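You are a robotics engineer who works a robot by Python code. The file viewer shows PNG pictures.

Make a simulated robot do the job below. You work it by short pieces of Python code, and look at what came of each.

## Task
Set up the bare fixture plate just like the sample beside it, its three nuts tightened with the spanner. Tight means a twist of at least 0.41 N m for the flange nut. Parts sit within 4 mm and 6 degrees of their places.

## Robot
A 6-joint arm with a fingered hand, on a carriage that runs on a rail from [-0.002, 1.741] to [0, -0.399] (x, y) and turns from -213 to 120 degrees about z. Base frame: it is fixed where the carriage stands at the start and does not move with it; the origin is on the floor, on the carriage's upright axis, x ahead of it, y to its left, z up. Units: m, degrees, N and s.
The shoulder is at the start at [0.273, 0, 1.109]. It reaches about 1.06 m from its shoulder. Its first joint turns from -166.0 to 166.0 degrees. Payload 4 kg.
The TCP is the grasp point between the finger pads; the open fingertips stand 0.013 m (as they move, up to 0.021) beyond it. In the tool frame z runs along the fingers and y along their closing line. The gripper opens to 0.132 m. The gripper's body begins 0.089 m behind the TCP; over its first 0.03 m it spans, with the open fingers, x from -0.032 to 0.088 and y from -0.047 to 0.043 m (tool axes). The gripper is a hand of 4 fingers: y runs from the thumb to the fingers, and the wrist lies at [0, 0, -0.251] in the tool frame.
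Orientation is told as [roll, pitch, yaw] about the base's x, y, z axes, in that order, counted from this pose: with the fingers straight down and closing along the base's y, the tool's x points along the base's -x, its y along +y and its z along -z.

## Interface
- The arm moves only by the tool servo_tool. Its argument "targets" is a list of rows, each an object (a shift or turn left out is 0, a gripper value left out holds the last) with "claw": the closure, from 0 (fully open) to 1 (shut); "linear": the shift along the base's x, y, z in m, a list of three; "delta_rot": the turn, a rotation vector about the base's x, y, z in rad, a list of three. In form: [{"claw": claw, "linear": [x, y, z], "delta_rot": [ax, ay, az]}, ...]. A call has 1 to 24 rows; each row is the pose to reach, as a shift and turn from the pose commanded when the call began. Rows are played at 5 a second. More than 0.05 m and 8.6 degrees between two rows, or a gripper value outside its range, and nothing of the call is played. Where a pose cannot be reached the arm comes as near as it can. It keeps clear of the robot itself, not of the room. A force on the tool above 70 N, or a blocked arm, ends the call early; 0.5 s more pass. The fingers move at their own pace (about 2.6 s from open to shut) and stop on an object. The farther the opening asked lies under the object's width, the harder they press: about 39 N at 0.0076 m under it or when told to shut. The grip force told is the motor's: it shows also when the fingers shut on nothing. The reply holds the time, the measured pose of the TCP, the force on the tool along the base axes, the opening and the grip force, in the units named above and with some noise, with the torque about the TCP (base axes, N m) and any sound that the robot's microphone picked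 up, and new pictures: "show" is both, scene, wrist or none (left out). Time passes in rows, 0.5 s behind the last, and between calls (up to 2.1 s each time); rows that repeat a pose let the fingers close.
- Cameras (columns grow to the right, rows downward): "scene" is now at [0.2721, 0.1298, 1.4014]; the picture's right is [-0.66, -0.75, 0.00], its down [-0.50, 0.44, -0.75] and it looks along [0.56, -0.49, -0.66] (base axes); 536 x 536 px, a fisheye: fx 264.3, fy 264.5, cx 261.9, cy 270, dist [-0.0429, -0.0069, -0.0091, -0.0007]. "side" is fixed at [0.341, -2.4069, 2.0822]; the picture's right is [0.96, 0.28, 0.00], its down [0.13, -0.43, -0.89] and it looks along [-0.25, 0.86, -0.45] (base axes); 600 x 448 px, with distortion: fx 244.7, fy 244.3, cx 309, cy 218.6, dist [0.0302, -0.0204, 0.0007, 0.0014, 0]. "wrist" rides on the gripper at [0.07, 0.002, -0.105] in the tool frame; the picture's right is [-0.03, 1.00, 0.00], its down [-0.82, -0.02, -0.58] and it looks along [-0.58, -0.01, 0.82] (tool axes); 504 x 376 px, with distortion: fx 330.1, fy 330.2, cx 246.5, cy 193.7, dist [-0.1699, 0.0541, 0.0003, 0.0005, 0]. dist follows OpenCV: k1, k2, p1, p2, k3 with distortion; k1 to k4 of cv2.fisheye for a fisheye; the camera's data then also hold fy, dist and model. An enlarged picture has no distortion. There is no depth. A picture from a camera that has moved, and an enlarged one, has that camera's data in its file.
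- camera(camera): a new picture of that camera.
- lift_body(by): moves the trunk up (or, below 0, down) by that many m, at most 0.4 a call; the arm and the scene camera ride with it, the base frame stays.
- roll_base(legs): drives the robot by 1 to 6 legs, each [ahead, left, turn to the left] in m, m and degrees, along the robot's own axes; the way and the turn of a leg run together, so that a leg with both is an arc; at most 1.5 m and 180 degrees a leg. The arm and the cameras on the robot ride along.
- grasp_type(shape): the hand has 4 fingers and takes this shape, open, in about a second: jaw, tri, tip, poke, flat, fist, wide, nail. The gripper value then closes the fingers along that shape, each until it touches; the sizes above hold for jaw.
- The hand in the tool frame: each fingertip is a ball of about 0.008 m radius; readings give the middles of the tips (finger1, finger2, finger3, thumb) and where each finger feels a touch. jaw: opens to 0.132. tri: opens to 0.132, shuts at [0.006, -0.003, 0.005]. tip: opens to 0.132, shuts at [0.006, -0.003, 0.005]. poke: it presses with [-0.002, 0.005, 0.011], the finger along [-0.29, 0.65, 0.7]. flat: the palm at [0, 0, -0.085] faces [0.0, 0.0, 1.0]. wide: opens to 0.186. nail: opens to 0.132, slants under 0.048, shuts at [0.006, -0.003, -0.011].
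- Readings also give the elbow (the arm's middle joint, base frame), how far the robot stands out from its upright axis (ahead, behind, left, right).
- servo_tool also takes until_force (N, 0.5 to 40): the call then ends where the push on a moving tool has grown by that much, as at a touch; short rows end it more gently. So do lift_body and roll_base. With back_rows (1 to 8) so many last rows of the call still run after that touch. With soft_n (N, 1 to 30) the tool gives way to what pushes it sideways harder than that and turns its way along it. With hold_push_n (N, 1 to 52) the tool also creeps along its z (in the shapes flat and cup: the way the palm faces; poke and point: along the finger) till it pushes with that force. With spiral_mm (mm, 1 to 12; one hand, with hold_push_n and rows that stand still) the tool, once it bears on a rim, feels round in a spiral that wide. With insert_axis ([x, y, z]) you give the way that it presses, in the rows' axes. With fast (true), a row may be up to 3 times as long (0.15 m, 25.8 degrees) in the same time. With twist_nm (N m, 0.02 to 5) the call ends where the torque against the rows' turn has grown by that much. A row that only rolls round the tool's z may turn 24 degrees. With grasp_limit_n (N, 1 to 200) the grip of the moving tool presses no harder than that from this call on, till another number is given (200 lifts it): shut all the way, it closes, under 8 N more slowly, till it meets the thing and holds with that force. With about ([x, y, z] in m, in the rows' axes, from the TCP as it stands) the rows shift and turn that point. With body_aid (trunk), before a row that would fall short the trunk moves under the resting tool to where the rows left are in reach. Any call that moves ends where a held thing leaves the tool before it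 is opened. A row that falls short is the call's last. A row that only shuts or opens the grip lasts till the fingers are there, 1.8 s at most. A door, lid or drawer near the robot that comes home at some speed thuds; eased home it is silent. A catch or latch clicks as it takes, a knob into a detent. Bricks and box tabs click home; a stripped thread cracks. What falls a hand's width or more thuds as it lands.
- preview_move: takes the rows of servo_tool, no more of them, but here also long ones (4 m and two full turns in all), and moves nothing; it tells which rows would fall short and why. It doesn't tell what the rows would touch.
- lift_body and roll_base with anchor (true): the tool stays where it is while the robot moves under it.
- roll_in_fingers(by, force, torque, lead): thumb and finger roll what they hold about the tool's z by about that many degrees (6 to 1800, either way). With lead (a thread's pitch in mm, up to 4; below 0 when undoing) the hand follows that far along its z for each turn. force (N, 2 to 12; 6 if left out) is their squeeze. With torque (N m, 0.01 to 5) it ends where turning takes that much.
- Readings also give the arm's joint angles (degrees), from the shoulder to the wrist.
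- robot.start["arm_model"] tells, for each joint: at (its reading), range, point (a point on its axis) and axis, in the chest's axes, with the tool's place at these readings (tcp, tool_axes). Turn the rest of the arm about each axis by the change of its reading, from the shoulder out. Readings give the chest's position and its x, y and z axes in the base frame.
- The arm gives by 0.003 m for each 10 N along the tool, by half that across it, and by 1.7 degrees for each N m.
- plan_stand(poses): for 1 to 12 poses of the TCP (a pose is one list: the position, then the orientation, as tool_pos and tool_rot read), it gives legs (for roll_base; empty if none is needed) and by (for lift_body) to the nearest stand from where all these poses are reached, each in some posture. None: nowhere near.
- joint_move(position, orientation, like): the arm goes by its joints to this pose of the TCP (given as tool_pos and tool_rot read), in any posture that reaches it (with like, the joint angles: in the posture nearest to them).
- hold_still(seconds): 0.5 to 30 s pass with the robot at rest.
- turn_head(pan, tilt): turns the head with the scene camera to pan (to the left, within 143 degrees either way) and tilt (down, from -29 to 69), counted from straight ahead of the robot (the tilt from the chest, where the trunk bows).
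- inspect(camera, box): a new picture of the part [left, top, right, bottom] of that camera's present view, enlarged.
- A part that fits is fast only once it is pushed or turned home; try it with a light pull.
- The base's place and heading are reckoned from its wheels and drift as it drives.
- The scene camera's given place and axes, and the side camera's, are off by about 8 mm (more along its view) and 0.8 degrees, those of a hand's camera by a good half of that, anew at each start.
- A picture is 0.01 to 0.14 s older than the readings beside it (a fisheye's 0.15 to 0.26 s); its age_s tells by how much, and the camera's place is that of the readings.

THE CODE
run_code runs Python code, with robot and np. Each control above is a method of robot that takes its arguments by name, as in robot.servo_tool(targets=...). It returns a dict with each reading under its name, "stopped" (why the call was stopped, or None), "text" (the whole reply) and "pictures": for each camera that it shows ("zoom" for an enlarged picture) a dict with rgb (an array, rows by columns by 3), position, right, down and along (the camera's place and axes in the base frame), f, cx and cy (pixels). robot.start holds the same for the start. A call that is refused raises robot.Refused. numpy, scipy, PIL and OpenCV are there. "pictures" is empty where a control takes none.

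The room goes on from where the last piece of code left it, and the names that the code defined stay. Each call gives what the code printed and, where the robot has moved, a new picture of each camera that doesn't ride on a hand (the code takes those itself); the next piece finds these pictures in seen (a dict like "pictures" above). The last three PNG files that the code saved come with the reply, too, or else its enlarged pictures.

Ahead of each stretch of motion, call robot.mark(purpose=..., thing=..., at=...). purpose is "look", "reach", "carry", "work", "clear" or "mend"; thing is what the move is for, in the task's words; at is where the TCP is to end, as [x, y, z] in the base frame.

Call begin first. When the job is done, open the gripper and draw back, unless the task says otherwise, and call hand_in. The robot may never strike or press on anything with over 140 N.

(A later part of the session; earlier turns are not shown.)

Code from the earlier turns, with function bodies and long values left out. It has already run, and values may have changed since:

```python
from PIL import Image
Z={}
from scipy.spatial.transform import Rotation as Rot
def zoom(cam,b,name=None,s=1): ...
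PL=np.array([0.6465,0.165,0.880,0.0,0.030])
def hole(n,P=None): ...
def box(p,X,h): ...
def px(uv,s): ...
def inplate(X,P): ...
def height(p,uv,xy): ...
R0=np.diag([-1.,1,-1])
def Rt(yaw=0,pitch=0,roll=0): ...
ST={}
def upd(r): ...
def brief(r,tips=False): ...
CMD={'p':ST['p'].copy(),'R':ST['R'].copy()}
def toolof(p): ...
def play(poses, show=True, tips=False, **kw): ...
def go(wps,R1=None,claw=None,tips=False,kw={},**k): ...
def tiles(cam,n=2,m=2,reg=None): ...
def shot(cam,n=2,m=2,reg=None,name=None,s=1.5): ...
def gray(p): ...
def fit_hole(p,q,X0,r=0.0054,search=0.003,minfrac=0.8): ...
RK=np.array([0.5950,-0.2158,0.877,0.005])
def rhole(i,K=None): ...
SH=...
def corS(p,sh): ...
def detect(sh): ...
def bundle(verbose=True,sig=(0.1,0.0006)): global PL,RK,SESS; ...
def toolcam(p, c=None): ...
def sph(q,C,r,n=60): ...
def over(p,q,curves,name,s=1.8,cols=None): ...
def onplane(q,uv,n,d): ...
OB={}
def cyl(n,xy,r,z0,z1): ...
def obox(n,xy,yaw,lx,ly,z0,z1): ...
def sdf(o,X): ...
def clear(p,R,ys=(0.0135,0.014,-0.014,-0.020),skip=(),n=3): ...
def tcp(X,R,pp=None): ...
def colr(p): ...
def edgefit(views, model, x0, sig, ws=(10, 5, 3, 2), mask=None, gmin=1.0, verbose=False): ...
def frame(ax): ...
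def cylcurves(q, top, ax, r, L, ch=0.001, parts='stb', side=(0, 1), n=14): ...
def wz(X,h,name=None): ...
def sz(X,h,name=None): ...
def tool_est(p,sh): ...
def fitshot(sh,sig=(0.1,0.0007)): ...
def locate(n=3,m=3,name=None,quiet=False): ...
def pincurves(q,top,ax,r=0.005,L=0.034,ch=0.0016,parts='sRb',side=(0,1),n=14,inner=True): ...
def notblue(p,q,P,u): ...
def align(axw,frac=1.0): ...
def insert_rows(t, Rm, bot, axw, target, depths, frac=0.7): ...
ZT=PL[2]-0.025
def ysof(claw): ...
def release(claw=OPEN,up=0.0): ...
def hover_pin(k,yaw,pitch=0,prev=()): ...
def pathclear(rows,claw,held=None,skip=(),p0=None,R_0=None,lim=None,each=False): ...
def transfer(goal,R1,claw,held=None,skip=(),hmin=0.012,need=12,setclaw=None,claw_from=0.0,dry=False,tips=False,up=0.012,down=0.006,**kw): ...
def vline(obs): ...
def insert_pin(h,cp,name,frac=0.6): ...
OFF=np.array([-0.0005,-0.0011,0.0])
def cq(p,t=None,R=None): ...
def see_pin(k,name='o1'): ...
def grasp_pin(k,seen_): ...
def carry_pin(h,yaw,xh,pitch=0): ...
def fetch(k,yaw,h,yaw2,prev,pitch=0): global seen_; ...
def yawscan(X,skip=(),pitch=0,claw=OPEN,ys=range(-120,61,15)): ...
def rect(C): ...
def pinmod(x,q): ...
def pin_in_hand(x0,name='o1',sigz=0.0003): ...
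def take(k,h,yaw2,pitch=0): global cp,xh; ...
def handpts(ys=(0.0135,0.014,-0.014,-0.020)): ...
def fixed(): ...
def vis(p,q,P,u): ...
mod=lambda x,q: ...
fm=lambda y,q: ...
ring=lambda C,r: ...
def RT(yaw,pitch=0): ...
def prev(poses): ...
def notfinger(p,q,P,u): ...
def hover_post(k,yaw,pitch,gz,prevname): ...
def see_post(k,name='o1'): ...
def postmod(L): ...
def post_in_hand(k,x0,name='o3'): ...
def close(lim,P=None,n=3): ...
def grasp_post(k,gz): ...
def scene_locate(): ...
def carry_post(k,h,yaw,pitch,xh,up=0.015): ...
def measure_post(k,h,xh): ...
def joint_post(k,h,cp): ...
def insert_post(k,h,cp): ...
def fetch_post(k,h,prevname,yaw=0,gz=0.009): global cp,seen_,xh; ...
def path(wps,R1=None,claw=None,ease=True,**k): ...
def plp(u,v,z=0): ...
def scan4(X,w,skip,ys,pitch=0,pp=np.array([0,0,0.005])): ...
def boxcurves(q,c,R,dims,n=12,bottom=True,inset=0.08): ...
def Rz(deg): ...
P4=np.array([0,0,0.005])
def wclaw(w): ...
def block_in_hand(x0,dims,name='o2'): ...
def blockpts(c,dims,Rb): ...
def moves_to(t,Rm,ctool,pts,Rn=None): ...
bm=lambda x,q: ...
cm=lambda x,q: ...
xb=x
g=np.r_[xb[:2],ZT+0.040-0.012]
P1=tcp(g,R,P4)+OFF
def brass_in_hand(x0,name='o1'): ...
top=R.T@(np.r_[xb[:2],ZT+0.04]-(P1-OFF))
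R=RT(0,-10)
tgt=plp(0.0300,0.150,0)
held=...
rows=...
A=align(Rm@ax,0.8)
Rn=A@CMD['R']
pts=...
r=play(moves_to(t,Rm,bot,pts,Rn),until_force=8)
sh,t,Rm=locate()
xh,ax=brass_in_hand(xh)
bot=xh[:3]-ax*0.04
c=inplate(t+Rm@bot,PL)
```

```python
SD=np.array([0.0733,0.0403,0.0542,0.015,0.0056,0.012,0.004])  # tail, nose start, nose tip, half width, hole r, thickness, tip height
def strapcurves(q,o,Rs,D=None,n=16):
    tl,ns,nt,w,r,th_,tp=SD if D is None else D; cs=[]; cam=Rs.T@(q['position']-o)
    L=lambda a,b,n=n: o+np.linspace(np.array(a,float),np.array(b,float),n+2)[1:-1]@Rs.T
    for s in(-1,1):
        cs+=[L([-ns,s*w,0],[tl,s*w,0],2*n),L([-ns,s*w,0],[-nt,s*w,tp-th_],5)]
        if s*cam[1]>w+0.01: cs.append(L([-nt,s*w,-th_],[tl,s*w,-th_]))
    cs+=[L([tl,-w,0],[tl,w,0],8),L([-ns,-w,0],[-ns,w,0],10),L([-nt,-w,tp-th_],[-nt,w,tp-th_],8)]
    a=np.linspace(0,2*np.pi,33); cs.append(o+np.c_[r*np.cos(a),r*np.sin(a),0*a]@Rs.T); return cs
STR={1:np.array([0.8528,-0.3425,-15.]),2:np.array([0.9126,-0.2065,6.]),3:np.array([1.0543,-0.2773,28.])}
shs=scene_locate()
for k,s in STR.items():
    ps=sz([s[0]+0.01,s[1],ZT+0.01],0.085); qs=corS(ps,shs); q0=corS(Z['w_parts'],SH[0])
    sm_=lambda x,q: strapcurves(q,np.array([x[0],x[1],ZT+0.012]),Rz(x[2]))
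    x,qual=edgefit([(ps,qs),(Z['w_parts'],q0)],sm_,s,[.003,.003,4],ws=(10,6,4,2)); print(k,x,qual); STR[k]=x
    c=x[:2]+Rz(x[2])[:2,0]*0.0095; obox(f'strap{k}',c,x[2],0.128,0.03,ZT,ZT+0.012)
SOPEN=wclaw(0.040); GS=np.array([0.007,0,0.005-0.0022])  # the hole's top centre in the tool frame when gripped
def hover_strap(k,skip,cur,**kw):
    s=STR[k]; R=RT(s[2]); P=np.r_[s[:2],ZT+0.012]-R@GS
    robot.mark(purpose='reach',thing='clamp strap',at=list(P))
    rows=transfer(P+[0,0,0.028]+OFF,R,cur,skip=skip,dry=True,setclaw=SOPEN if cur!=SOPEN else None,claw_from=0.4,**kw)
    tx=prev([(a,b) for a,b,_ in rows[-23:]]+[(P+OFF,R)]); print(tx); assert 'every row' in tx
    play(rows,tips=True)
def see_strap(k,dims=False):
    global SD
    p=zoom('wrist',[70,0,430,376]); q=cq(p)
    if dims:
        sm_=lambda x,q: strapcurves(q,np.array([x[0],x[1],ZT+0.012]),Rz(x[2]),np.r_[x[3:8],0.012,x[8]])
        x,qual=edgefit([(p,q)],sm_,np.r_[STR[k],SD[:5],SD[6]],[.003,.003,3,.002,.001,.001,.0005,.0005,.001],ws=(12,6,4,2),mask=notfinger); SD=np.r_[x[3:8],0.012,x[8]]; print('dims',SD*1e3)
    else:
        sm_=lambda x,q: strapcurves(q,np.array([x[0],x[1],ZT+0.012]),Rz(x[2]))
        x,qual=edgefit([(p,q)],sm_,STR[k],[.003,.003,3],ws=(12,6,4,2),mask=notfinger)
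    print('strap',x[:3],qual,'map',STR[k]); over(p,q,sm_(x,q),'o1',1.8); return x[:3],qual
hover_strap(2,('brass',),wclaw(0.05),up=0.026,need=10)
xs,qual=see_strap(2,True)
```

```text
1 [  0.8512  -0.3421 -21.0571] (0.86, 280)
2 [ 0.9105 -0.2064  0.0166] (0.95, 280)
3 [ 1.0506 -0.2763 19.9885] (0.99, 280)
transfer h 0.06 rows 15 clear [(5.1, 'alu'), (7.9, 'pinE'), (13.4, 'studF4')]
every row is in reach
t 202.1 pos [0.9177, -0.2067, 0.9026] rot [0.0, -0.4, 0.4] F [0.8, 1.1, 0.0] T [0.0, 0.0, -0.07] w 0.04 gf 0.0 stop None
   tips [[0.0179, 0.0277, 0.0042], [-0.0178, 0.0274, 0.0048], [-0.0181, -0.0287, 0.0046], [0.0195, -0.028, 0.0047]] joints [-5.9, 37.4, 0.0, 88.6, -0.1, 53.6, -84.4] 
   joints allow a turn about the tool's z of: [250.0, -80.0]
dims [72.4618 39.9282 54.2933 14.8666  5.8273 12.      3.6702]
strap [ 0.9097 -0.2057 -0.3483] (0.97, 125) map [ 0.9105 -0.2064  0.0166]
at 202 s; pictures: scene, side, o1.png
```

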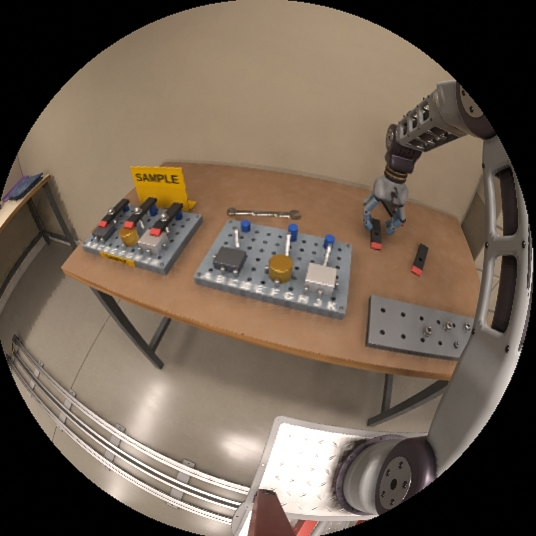

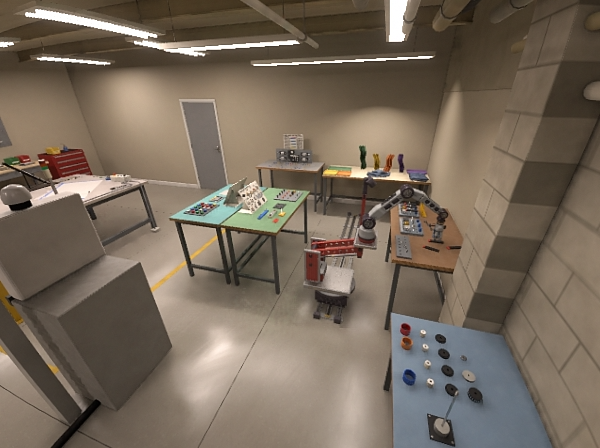

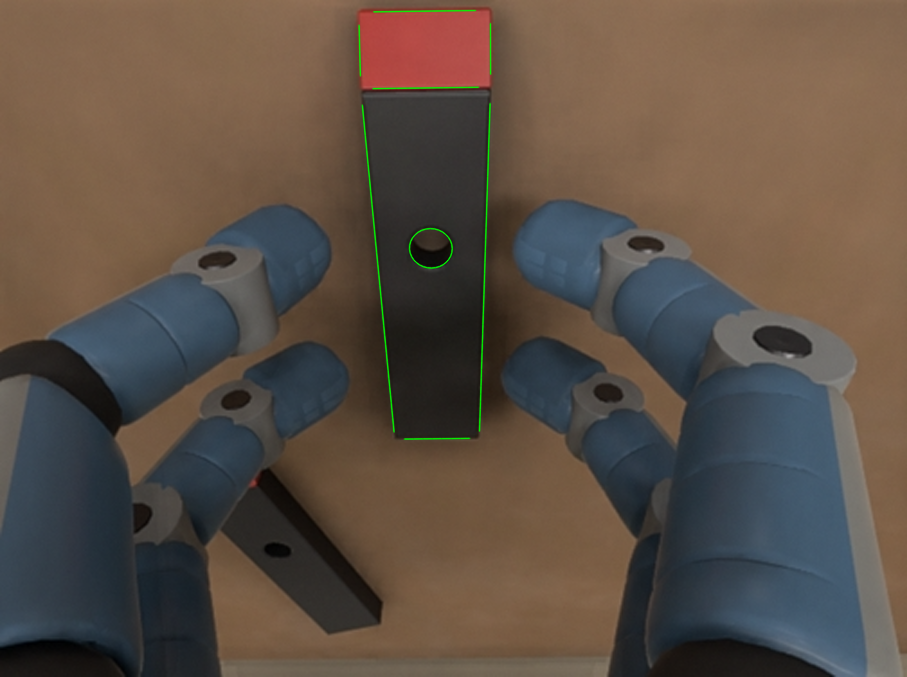

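```python
def strap_in_hand(x0,name='o1'):
    p=zoom('wrist',[70,0,430,376]); q=toolcam(p)
    sm_=lambda x,q: strapcurves(q,x[:3],Rot.from_rotvec(np.radians(x[3:6])).as_matrix()@R0)
    x,qual=edgefit([(p,q)],sm_,x0,[.002,.002,.001,2,2,2],ws=(10,6,4,2),mask=notfinger)
    p2=zoom('wrist',[190,120,300,210]); q2=toolcam(p2)
    x,qual=edgefit([(p,q),(p2,q2)],sm_,x,[.001,.001,.001,1,1,1],ws=(4,2),mask=notfinger)
    print('in hand',(x[:3]*1e3).round(1),x[3:].round(2),qual); over(p,q,sm_(x,q),name,1.6); return x,qual
def grasp_strap(k,xs):
    R=RT(xs[2]); P1=np.r_[xs[:2],ZT+0.0116]-R@GS+OFF
    r=play(path([P1+[0,0,0.016],P1],R,vmax=0.008,blend=0.008,rspan=(0,0.5),acc=0.003,v1=0.001),tips=True,until_force=4)
    close(24); OB.pop(f'strap{k}')
    return strap_in_hand(np.r_[GS-[0,0,0.0004],0,0,0])
xh,qual=grasp_strap(2,xs)
sz(np.r_[xs[:2],ZT+0.01],0.05,'o2')
```

```text
t 203.9 pos [0.9183, -0.2051, 0.8743] rot [-0.2, 0.0, -0.1] F [1.4, -0.2, 0.7] T [0.02, -0.01, 0.01] w 0.0403 gf 0.1 stop None
   tips [[0.0179, 0.0277, 0.0042], [-0.0182, 0.0283, 0.0048], [-0.0181, -0.0287, 0.0046], [0.0195, -0.028, 0.0047]] joints [-6.0, 39.5, 0.0, 89.5, -0.2, 51.0, -83.7] 
   touch: [-, [-0.0189, 0.0266, 0.0153], -, -] 
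   joints allow a turn about the tool's z of: [250.0, -80.0]
t 205.6 pos [0.9166, -0.2061, 0.8738] rot [-0.1, 0.0, -0.1] F [0.2, 0.0, 1.1] T [0.02, -0.01, -0.03] w 0.0258 gf 24.3 stop None
   tips [[0.018, 0.02, 0.0042], [-0.018, 0.0197, 0.0059], [-0.0176, -0.0192, 0.0037], [0.0179, -0.0186, 0.0059]] joints [-6.0, 39.6, 0.0, 89.5, -0.2, 51.0, -83.8] 
   mean force: [0.05, 0.43, 0.62] 
   touch: [[0.0179, 0.0153, 0.0038], [-0.0171, 0.0157, 0.005], [-0.0174, -0.0146, 0.0041], [0.0178, -0.014, 0.0053]] 
   joints allow a turn about the tool's z of: [250.0, -80.0]
in hand [6.7 0.2 2.1] [-0.3  -0.27  0.45] (0.83, 137)
at 206 s; pictures: scene, side, o1.png, o2.png
```

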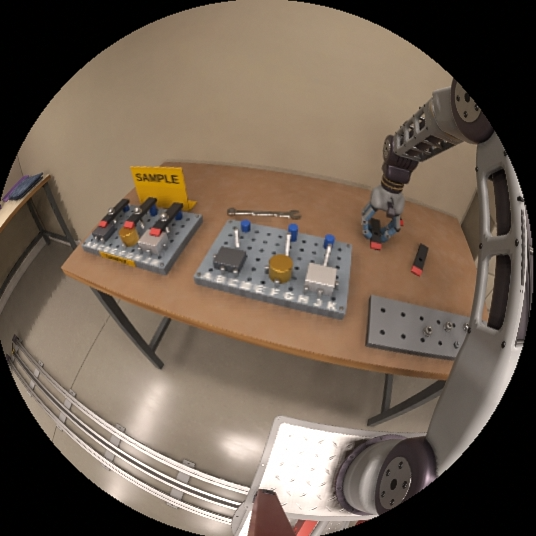

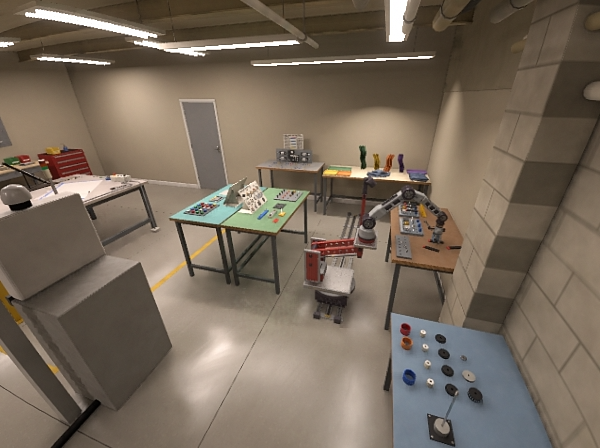

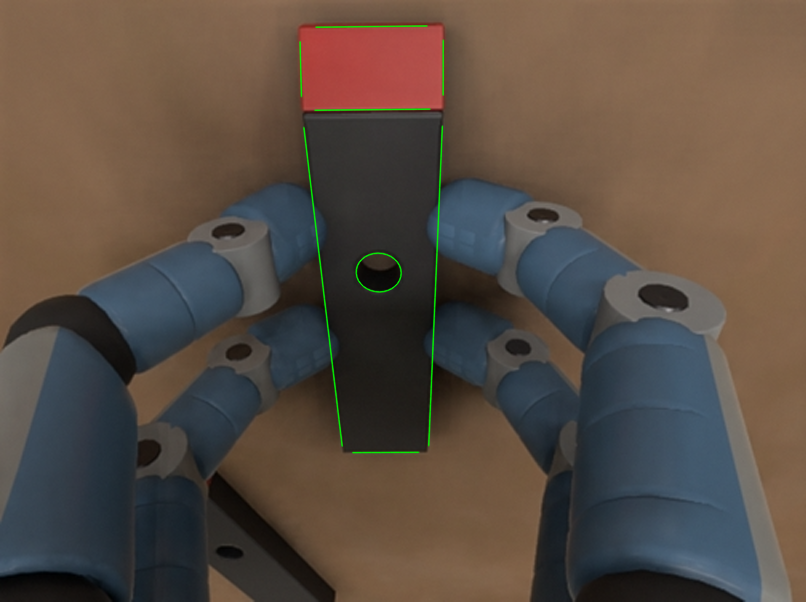

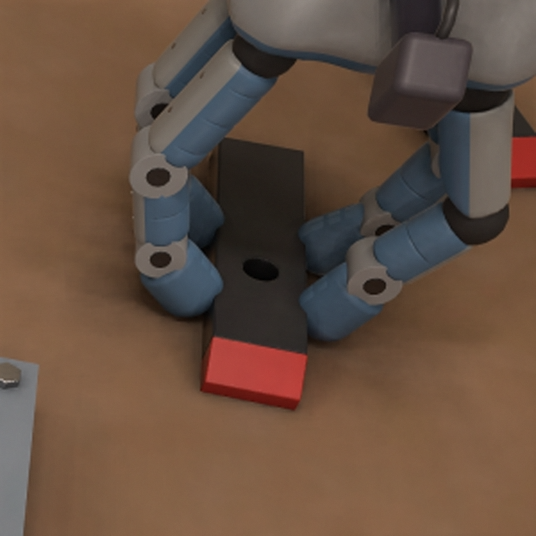

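```python
STUD={'B4':0.052,'F4':0.068,'J4':0.060}
def strappts(x):
    Rs=Rot.from_rotvec(np.radians(x[3:6])).as_matrix()@R0
    return np.array([np.r_[x[:3]+Rs@[a,b,-0.008],0.004] for a in np.linspace(-0.050,0.069,20) for b in(-0.011,-0.004,0.004,0.011)])
def measure_strap(h,xh):
    sh,t,Rm=locate(); xh,qual=strap_in_hand(xh)
    Rw=Rm@Rot.from_rotvec(np.radians(xh[3:])).as_matrix()@R0; under=t+Rm@xh[:3]-Rw[:,2]*0.012
    print('hole underside - stud top',((under-hole(h)-[0,0,STUD[h]])*1e3).round(1),'strap rot',Rot.from_matrix(Rw).as_euler('xyz',degrees=True).round(2))
    return t,Rm,xh,Rw,len(sh['obs']),qual
def carry_strap(h,xh):
    R=RT(np.degrees(PL[3])); X=hole(h)+[0,0,STUD[h]+0.012+0.005]
    robot.mark(purpose='carry',thing='clamp strap',at=list(X-[0,0,0.033]-R@xh[:3]))
    transfer(X-R@xh[:3]+OFF,R,wclaw(0.026),held=strappts(xh),skip=('table',),up=0.012,down=0.004,vmax=0.036,acc=0.008,tips=True,need=11)
    return measure_strap(h,xh)
cs=carry_strap('B4',xh)
shs=scene_locate(); ps=sz(hole('B4')+[0,0,0.05],0.05); qs=corS(ps,shs); t,Rm,xh,Rw=cs[:4]
over(ps,qs,strapcurves(qs,t+Rm@xh[:3],Rw)+cylcurves(qs,hole('B4')+[0,0,0.052],[0,0,1],0.005,0.052),'o2',1.5);
```

```text
transfer h 0.024 rows 19 clear [(5.0, 'studB4'), (12.7, 'studF4'), (32.7, 'dark')]
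t 209.8 pos [0.7411, 0.1366, 0.9552] rot [-0.1, -0.3, 0.3] F [0.1, 0.0, -3.7] T [0.02, 0.03, 0.01] w 0.0258 gf 23.6 stop None
   tips [[0.018, 0.02, 0.0042], [-0.018, 0.0197, 0.0059], [-0.0176, -0.0192, 0.0037], [0.0181, -0.0183, 0.004]] joints [-42.9, 31.5, 0.0, 90.1, -0.3, 58.2, -47.3] 
   touch: [[0.0186, 0.0162, 0.0033], [-0.0182, 0.0149, 0.0055], [-0.0179, -0.0148, 0.0036], [0.018, -0.0139, 0.0046]] 
   joints allow a turn about the tool's z of: [220.0, -120.0]
holes 6 res 0.29 tool [0.7416 0.1358 0.9553] rot [-0.11 -0.33  0.33] cmd-tool [-1.  -0.7 -0.2]
in hand [6.7 0.4 2. ] [ 1.25 -0.01  0.59] (0.79, 136)
hole underside - stud top [ 0.5 -0.6  5.2] strap rot [-1.35 -0.35 -0.26]
at 210 s; pictures: scene, side, o1.png, o2.png
```

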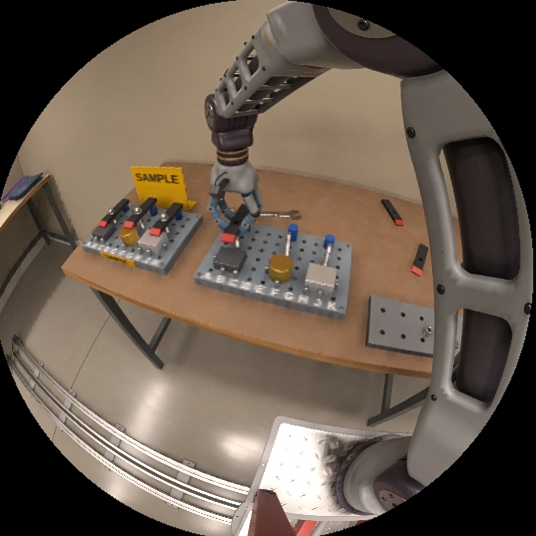

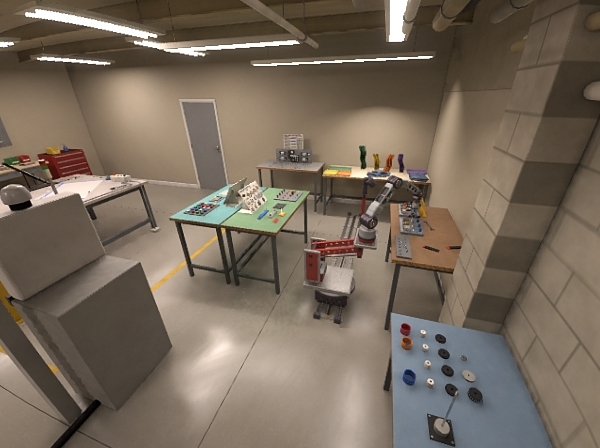

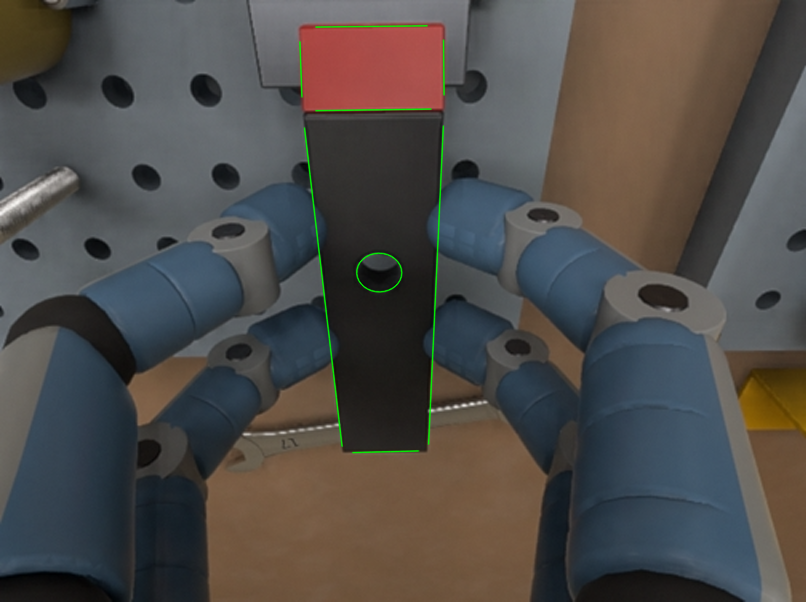

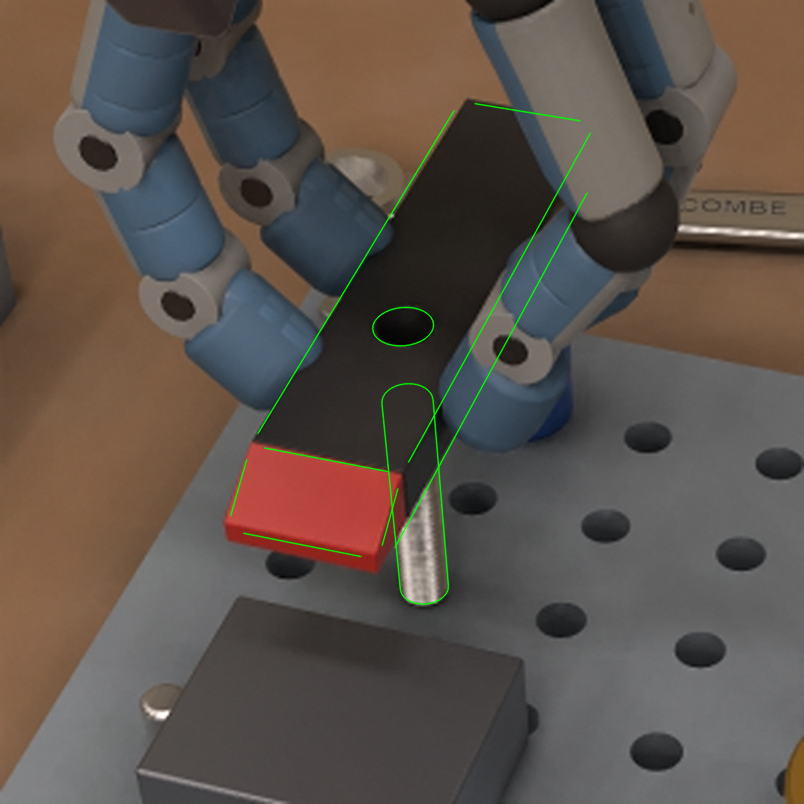

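```python
def lower_strap(h,cs):
    t,Rm,xh,Rw,n,qual=cs; assert n>=3 and qual[0]>0.6
    e=Rot.from_matrix(Rw).as_euler('xyz',degrees=True); A=Rot.from_euler('xyz',[0,-0.5*e[1],np.degrees(PL[3])-e[2]],degrees=True).as_matrix()
    top=hole(h)+[0,0,STUD[h]+0.012]
    pts=[top+[0,0,d] for d in(0.003,0.001,-0.001,-0.003,-0.006,-0.010,-0.015,-0.020,-0.024,-0.0265,-0.028,-0.0288)]
    r=play(moves_to(t,Rm,xh[:3],pts,A@CMD['R']),until_force=6)
    cs=measure_strap(h,xh); d=(cs[0]+cs[1]@cs[2][:3]-top)[2]; print('depth',d*1e3)
    sz(hole(h)+[0,0,STUD[h]-0.02],0.07,'o2')
    assert d<-0.0265
    robot.mark(purpose='clear',thing='clamp strap',at=list(CMD['p']+[0,0,0.03]))
    release(SOPEN)
    zb=PL[2]+STUD[h]-0.028; obox('strap'+h,hole(h)+[0.0095,0,0],0,0.128,0.03,zb,zb+0.012)
lower_strap('B4',cs)
```

```text
t 212.3 pos [0.7414, 0.1363, 0.9229] rot [-0.2, -0.1, 0.1] F [0.6, 0.6, -1.2] T [0.04, 0.04, -0.01] w 0.0258 gf 24.2 stop None 
   touch: [[0.0178, 0.0161, 0.0043], [-0.0184, 0.0151, 0.0057], [-0.0183, -0.0148, 0.0039], [0.0181, -0.0136, 0.0037]] 
   joints allow a turn about the tool's z of: [220.0, -120.0]
holes 4 res 0.27 tool [0.7415 0.1363 0.9223] rot [-0.1  -0.28  0.16] cmd-tool [-1.4 -0.8 -1.3]
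in hand [6.6 0.3 2.3] [1.37 0.06 0.65] (0.75, 136)
hole underside - stud top [  0.6  -0.2 -28. ] strap rot [-1.47 -0.23 -0.49]
depth -28.007212596724784
at 214 s; pictures: scene, side, o1.png, o2.png
```

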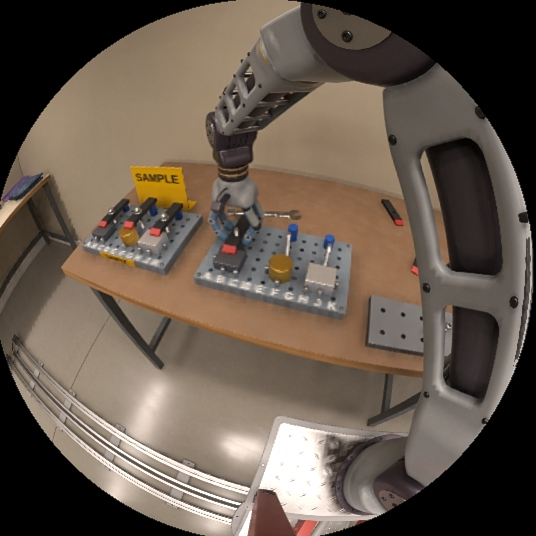

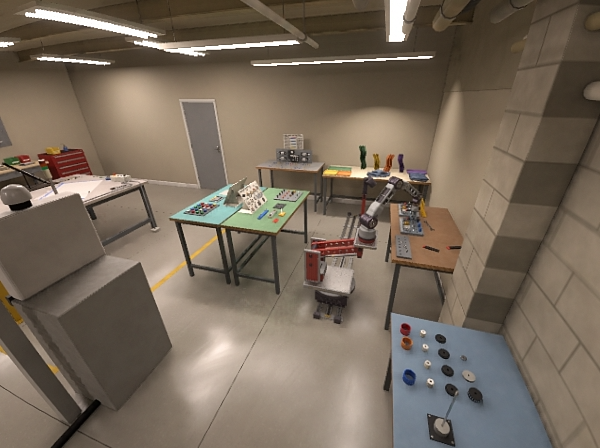

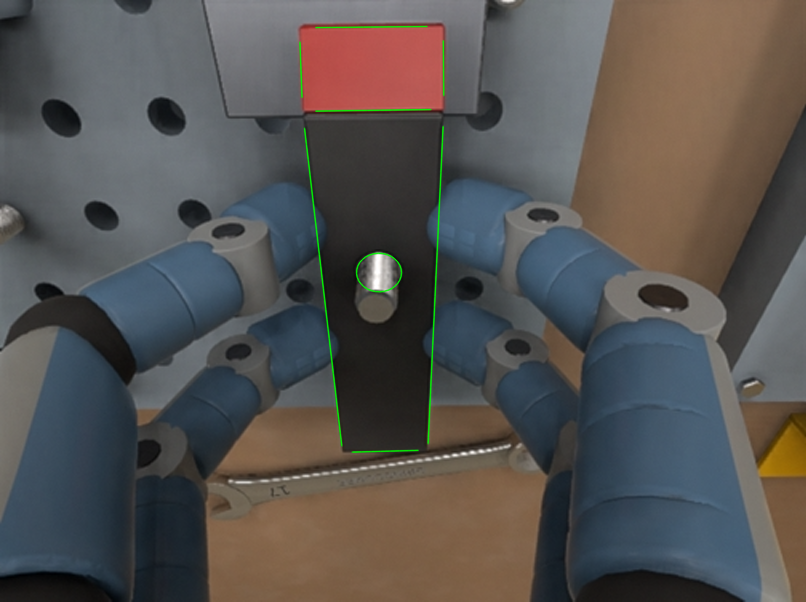

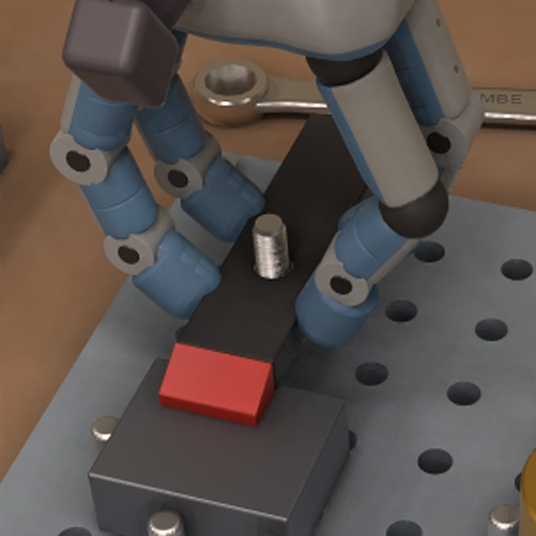

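```python
hover_strap(3,(),SOPEN,up=0.024)
xs,qual=see_strap(3); assert qual[0]>0.7
xh,qual=grasp_strap(3,xs); assert qual[0]>0.6 and ST['r']['finger_force']>15
cs=carry_strap('F4',xh)
```

```text
transfer h 0.042 rows 19 clear [(3.9, 'strapB4'), (12.0, 'studB4'), (14.9, 'dark')]
every row is in reach
t 217.5 pos [1.0574, -0.2736, 0.904] rot [-0.1, -0.1, 20.0] F [0.5, 0.7, -0.1] T [0.02, 0.0, 0.0] w 0.0397 gf 0.0 stop None
   tips [[0.0178, 0.0281, 0.0049], [-0.018, 0.028, 0.0044], [-0.0181, -0.029, 0.0048], [0.0184, -0.0274, 0.0056]] joints [0.4, 58.2, 0.0, 47.7, 0.0, 73.9, -110.4] 
   joints allow a turn about the tool's z of: [280.0, -60.0]
strap [ 1.0506 -0.2752 19.793 ] (0.93, 125) map [ 1.0506 -0.2763 19.9885]
t 219.2 pos [1.0564, -0.2732, 0.873] rot [-0.1, -0.2, 20.0] F [0.3, -0.7, 1.7] T [-0.01, -0.01, 0.03] w 0.0397 gf 0.1 stop None
   tips [[0.0178, 0.0281, 0.0049], [-0.018, 0.028, 0.0044], [-0.0181, -0.029, 0.0048], [0.0184, -0.0274, 0.0056]] joints [0.2, 59.5, 0.0, 49.5, -0.1, 70.8, -110.2] 
   touch: [-, -, [-0.016, -0.028, 0.0152], -] 
   joints allow a turn about the tool's z of: [280.0, -60.0]
t 220.7 pos [1.057, -0.2732, 0.8732] rot [-0.1, -0.1, 20.0] F [0.1, -1.4, -0.4] T [0.02, 0.07, 0.01] w 0.0249 gf 23.8 stop None
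   tips [[0.0178, 0.0214, 0.0044], [-0.0181, 0.0199, 0.0049], [-0.018, -0.0188, 0.0043], [0.019, -0.0176, 0.0049]] joints [0.2, 59.6, 0.0, 49.4, -0.1, 70.8, -110.2] 
   mean force: [0.18, -0.57, 0.96] 
   touch: [[0.0189, 0.0164, 0.0041], [-0.0186, 0.0159, 0.0041], [-0.0192, -0.0137, 0.0047], [0.0179, -0.0143, 0.0051]] 
   joints allow a turn about the tool's z of: [280.0, -60.0]
in hand [7.2 0.7 1.6] [ 0.53 -0.04  1.19] (0.86, 137)
transfer h 0.012 rows 20 clear [(5.0, 'studF4'), (29.9, 'studJ4'), (32.9, 'brass')]
t 224.9 pos [0.7417, 0.0152, 0.9726] rot [-0.1, -0.2, 0.3] F [-1.2, -0.4, -4.1] T [-0.02, 0.01, 0.03] w 0.025 gf 24.0 stop None
   tips [[0.0178, 0.0214, 0.0044], [-0.0181, 0.0199, 0.0049], [-0.018, -0.0188, 0.0043], [0.019, -0.0176, 0.0049]] joints [-33.0, 21.8, 0.0, 103.7, -0.2, 54.3, -57.2] 
   touch: [[0.0188, 0.0173, 0.0041], [-0.0181, 0.0161, 0.0048], [-0.0192, -0.0135, 0.0044], [0.0185, -0.0133, 0.005]] 
   joints allow a turn about the tool's z of: [230.0, -110.0]
holes 7 res 0.42 tool [0.7425 0.0155 0.9707] rot [ 0.01 -0.27  0.32] cmd-tool [-1.4 -0.8 -0.1]
in hand [7.1 0.9 1.9] [1.06 0.   1.11] (0.78, 137)
hole underside - stud top [ 1.  -0.3  4.8] strap rot [-1.05 -0.28 -0.79]
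at 225 s; pictures: scene, side, o1.png
```

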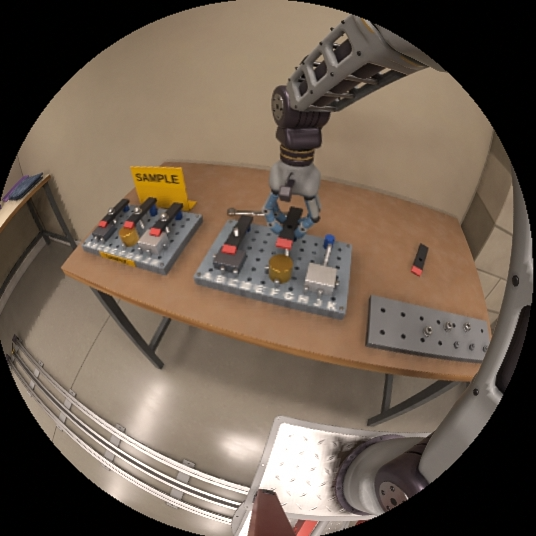

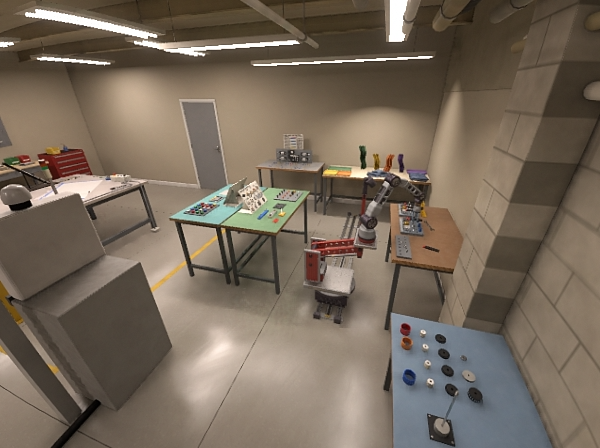

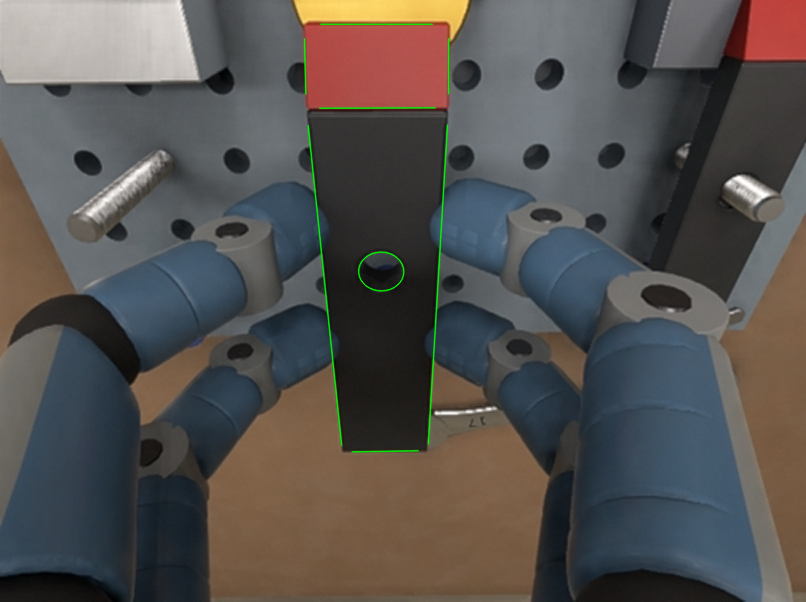

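```python
lower_strap('F4',cs)
hover_strap(1,(),SOPEN,up=0.024)
xs,qual=see_strap(1); assert qual[0]>0.7
xh,qual=grasp_strap(1,xs); assert qual[0]>0.6 and ST['r']['finger_force']>15
cs=carry_strap('J4',xh)
```

```text
t 227.4 pos [0.7415, 0.0157, 0.9383] rot [0.0, -0.2, 0.9] F [0.5, -0.4, -1.4] T [0.0, -0.03, 0.01] w 0.0251 gf 24.1 stop None 
   touch: [[0.0185, 0.0153, 0.0038], [-0.0183, 0.0164, 0.0039], [-0.019, -0.0136, 0.0031], [0.0183, -0.0143, 0.0051]] 
   joints allow a turn about the tool's z of: [230.0, -110.0]
holes 2 res 0.59 tool [0.7417 0.0155 0.9379] rot [-0.09 -0.4   0.78] cmd-tool [-1.5 -0.7 -0.8]
in hand [7.1 0.7 1.6] [-0.66  0.08  0.99] (0.79, 135)
hole underside - stud top [  0.2  -0.2 -27.8] strap rot [ 0.57 -0.31 -0.21]
depth -27.789854663975767
transfer h 0.048 rows 16 clear [(3.1, 'strapF4'), (14.5, 'studF4'), (20.4, 'strap1')]
every row is in reach
t 232.5 pos [0.8574, -0.3456, 0.9041] rot [-0.1, -0.3, -20.7] F [-0.7, 0.2, 0.2] T [0.0, 0.01, 0.01] w 0.0392 gf 0.0 stop None
   tips [[0.0181, 0.0279, 0.0046], [-0.0177, 0.029, 0.0054], [-0.0179, -0.028, 0.0054], [0.0183, -0.0278, 0.0059]] joints [7.7, 30.8, 0.0, 100.9, -0.1, 48.0, -76.9] 
   joints allow a turn about the tool's z of: [250.0, -90.0]
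strap [  0.8508  -0.3409 -21.4122] (0.97, 125) map [  0.8512  -0.3421 -21.0571]
t 234.2 pos [0.8576, -0.3452, 0.8743] rot [0.0, -0.4, -21.1] F [0.2, -0.4, 0.2] T [-0.03, 0.0, 0.04] w 0.0392 gf 0.1 stop None
   tips [[0.0181, 0.0279, 0.0046], [-0.0177, 0.029, 0.0054], [-0.0179, -0.028, 0.0054], [0.0183, -0.0278, 0.0059]] joints [7.6, 33.0, 0.0, 102.0, -0.2, 44.6, -76.3] 
   joints allow a turn about the tool's z of: [240.0, -90.0]
t 235.7 pos [0.8576, -0.3452, 0.8738] rot [0.0, -0.3, -21.2] F [0.1, 0.3, 0.5] T [0.02, 0.03, 0.01] w 0.0236 gf 24.1 stop None
   tips [[0.0179, 0.0205, 0.0047], [-0.0177, 0.0208, 0.005], [-0.018, -0.0181, 0.0047], [0.0185, -0.0177, 0.0054]] joints [7.6, 33.1, 0.0, 102.0, -0.1, 44.6, -76.4] 
   mean force: [-0.14, -0.56, 0.44] 
   touch: [[0.0182, 0.0166, 0.0054], [-0.018, 0.016, 0.0051], [-0.018, -0.0139, 0.0053], [0.0182, -0.0122, 0.0048]] 
   joints allow a turn about the tool's z of: [240.0, -90.0]
in hand [7.4 1.2 2.3] [-0.14  0.09  0.25] (0.85, 139)
transfer h 0.012 rows 16 clear [(5.0, 'studJ4'), (32.9, 'postmid'), (33.0, 'alu')]
t 239.3 pos [0.7413, -0.0756, 0.964] rot [-0.2, 0.0, 0.1] F [0.2, 0.2, -3.8] T [-0.01, 0.0, -0.03] w 0.0233 gf 24.1 stop None
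   tips [[0.0179, 0.0205, 0.0047], [-0.0177, 0.0208, 0.005], [-0.018, -0.0181, 0.0047], [0.0185, -0.0177, 0.0054]] joints [-24.0, 17.4, 0.0, 111.9, -0.3, 50.7, -66.0] 
   touch: [[0.0183, 0.0168, 0.0057], [-0.0179, 0.0156, 0.0046], [-0.0181, -0.0134, 0.0043], [0.0185, -0.0133, 0.0055]] 
   joints allow a turn about the tool's z of: [230.0, -100.0]
holes 6 res 0.55 tool [ 0.742  -0.0756  0.963 ] rot [-0.21 -0.11  0.15] cmd-tool [-0.6 -0.2  0.3]
in hand [7.4 1.3 2.2] [0.73 0.32 0.49] (0.72, 135)
hole underside - stud top [ 0.  -1.   4.8] strap rot [-0.95  0.21 -0.34]
at 239 s; pictures: scene, side, o2.png, o1.png
```

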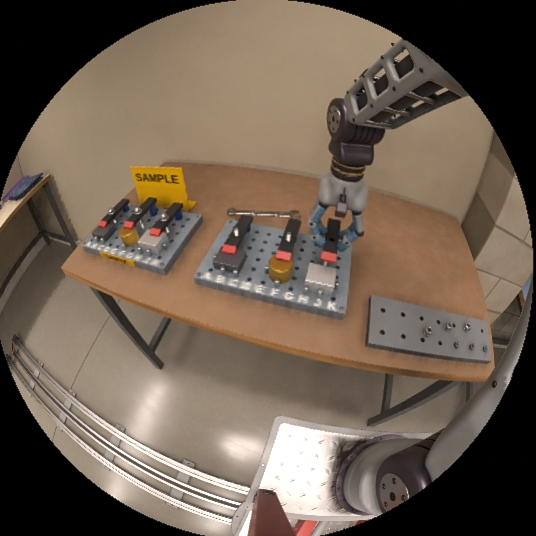

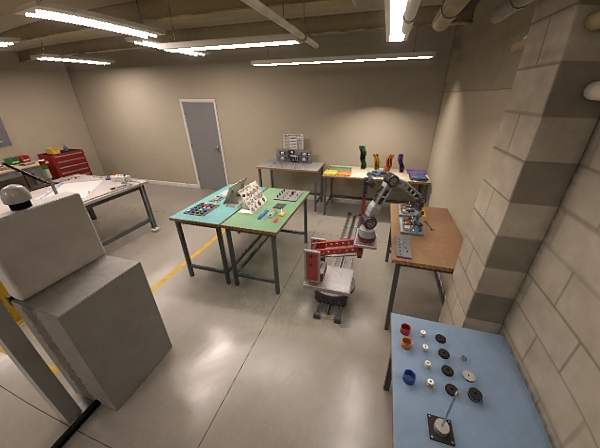

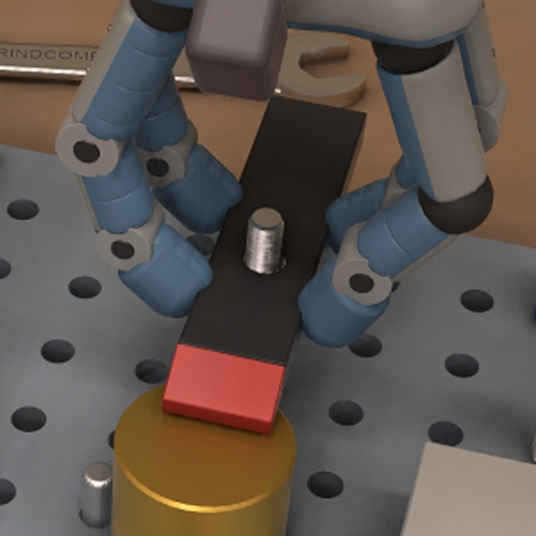

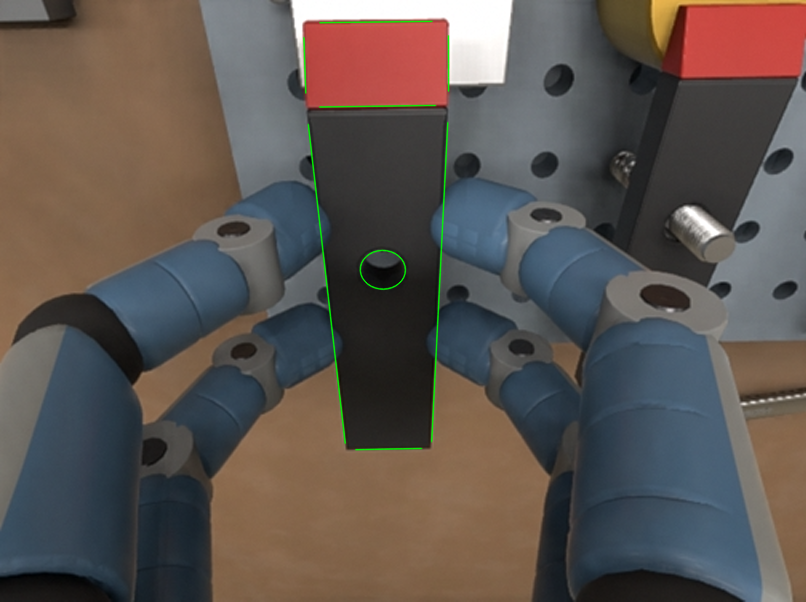

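```python
lower_strap('J4',cs)
ims=[]
for i in(1,2,3):
    ps=sz(np.r_[OB[f'nut{i}'][1],RK[2]+0.006],0.025); Z[f'n{i}']=ps; ims.append(ps['rgb'])
Image.fromarray(np.hstack(ims)).save('o1.png')
print([ (i,len(s['pics'])) for i,s in enumerate(SH[:8])])
Image.fromarray(np.hstack([p['rgb'] for p in SH[4]['pics'][:2]])).resize((1764,658),Image.LANCZOS).save('o3.png')
```

```text
t 242.1 pos [0.7418, -0.074, 0.9306] rot [-0.2, -0.3, 0.5] F [-0.6, -0.6, 0.8] T [0.02, -0.01, -0.03] w 0.0237 gf 24.0 stop None 
   touch: [[0.0185, 0.0178, 0.0048], [-0.018, 0.0163, 0.0054], [-0.0172, -0.014, 0.005], [0.0179, -0.0129, 0.0056]] 
   joints allow a turn about the tool's z of: [240.0, -100.0]
holes 1 res 0.03 tool [ 0.7421 -0.0746  0.9306] rot [-0.13 -0.45  0.37] cmd-tool [-0.8 -0.3 -0.9]
in hand [7.3 1.1 2. ] [0.27 0.28 0.14] (0.69, 132)
hole underside - stud top [  0.4  -0.1 -27.5] strap rot [-0.4  -0.16  0.23]
depth -27.549828482796414
[(0, 3), (1, 6), (2, 1), (3, 1), (4, 9), (5, 6), (6, 9), (7, 9)]
at 243 s; pictures: scene, side, o2.png, o1.png, o3.png
```

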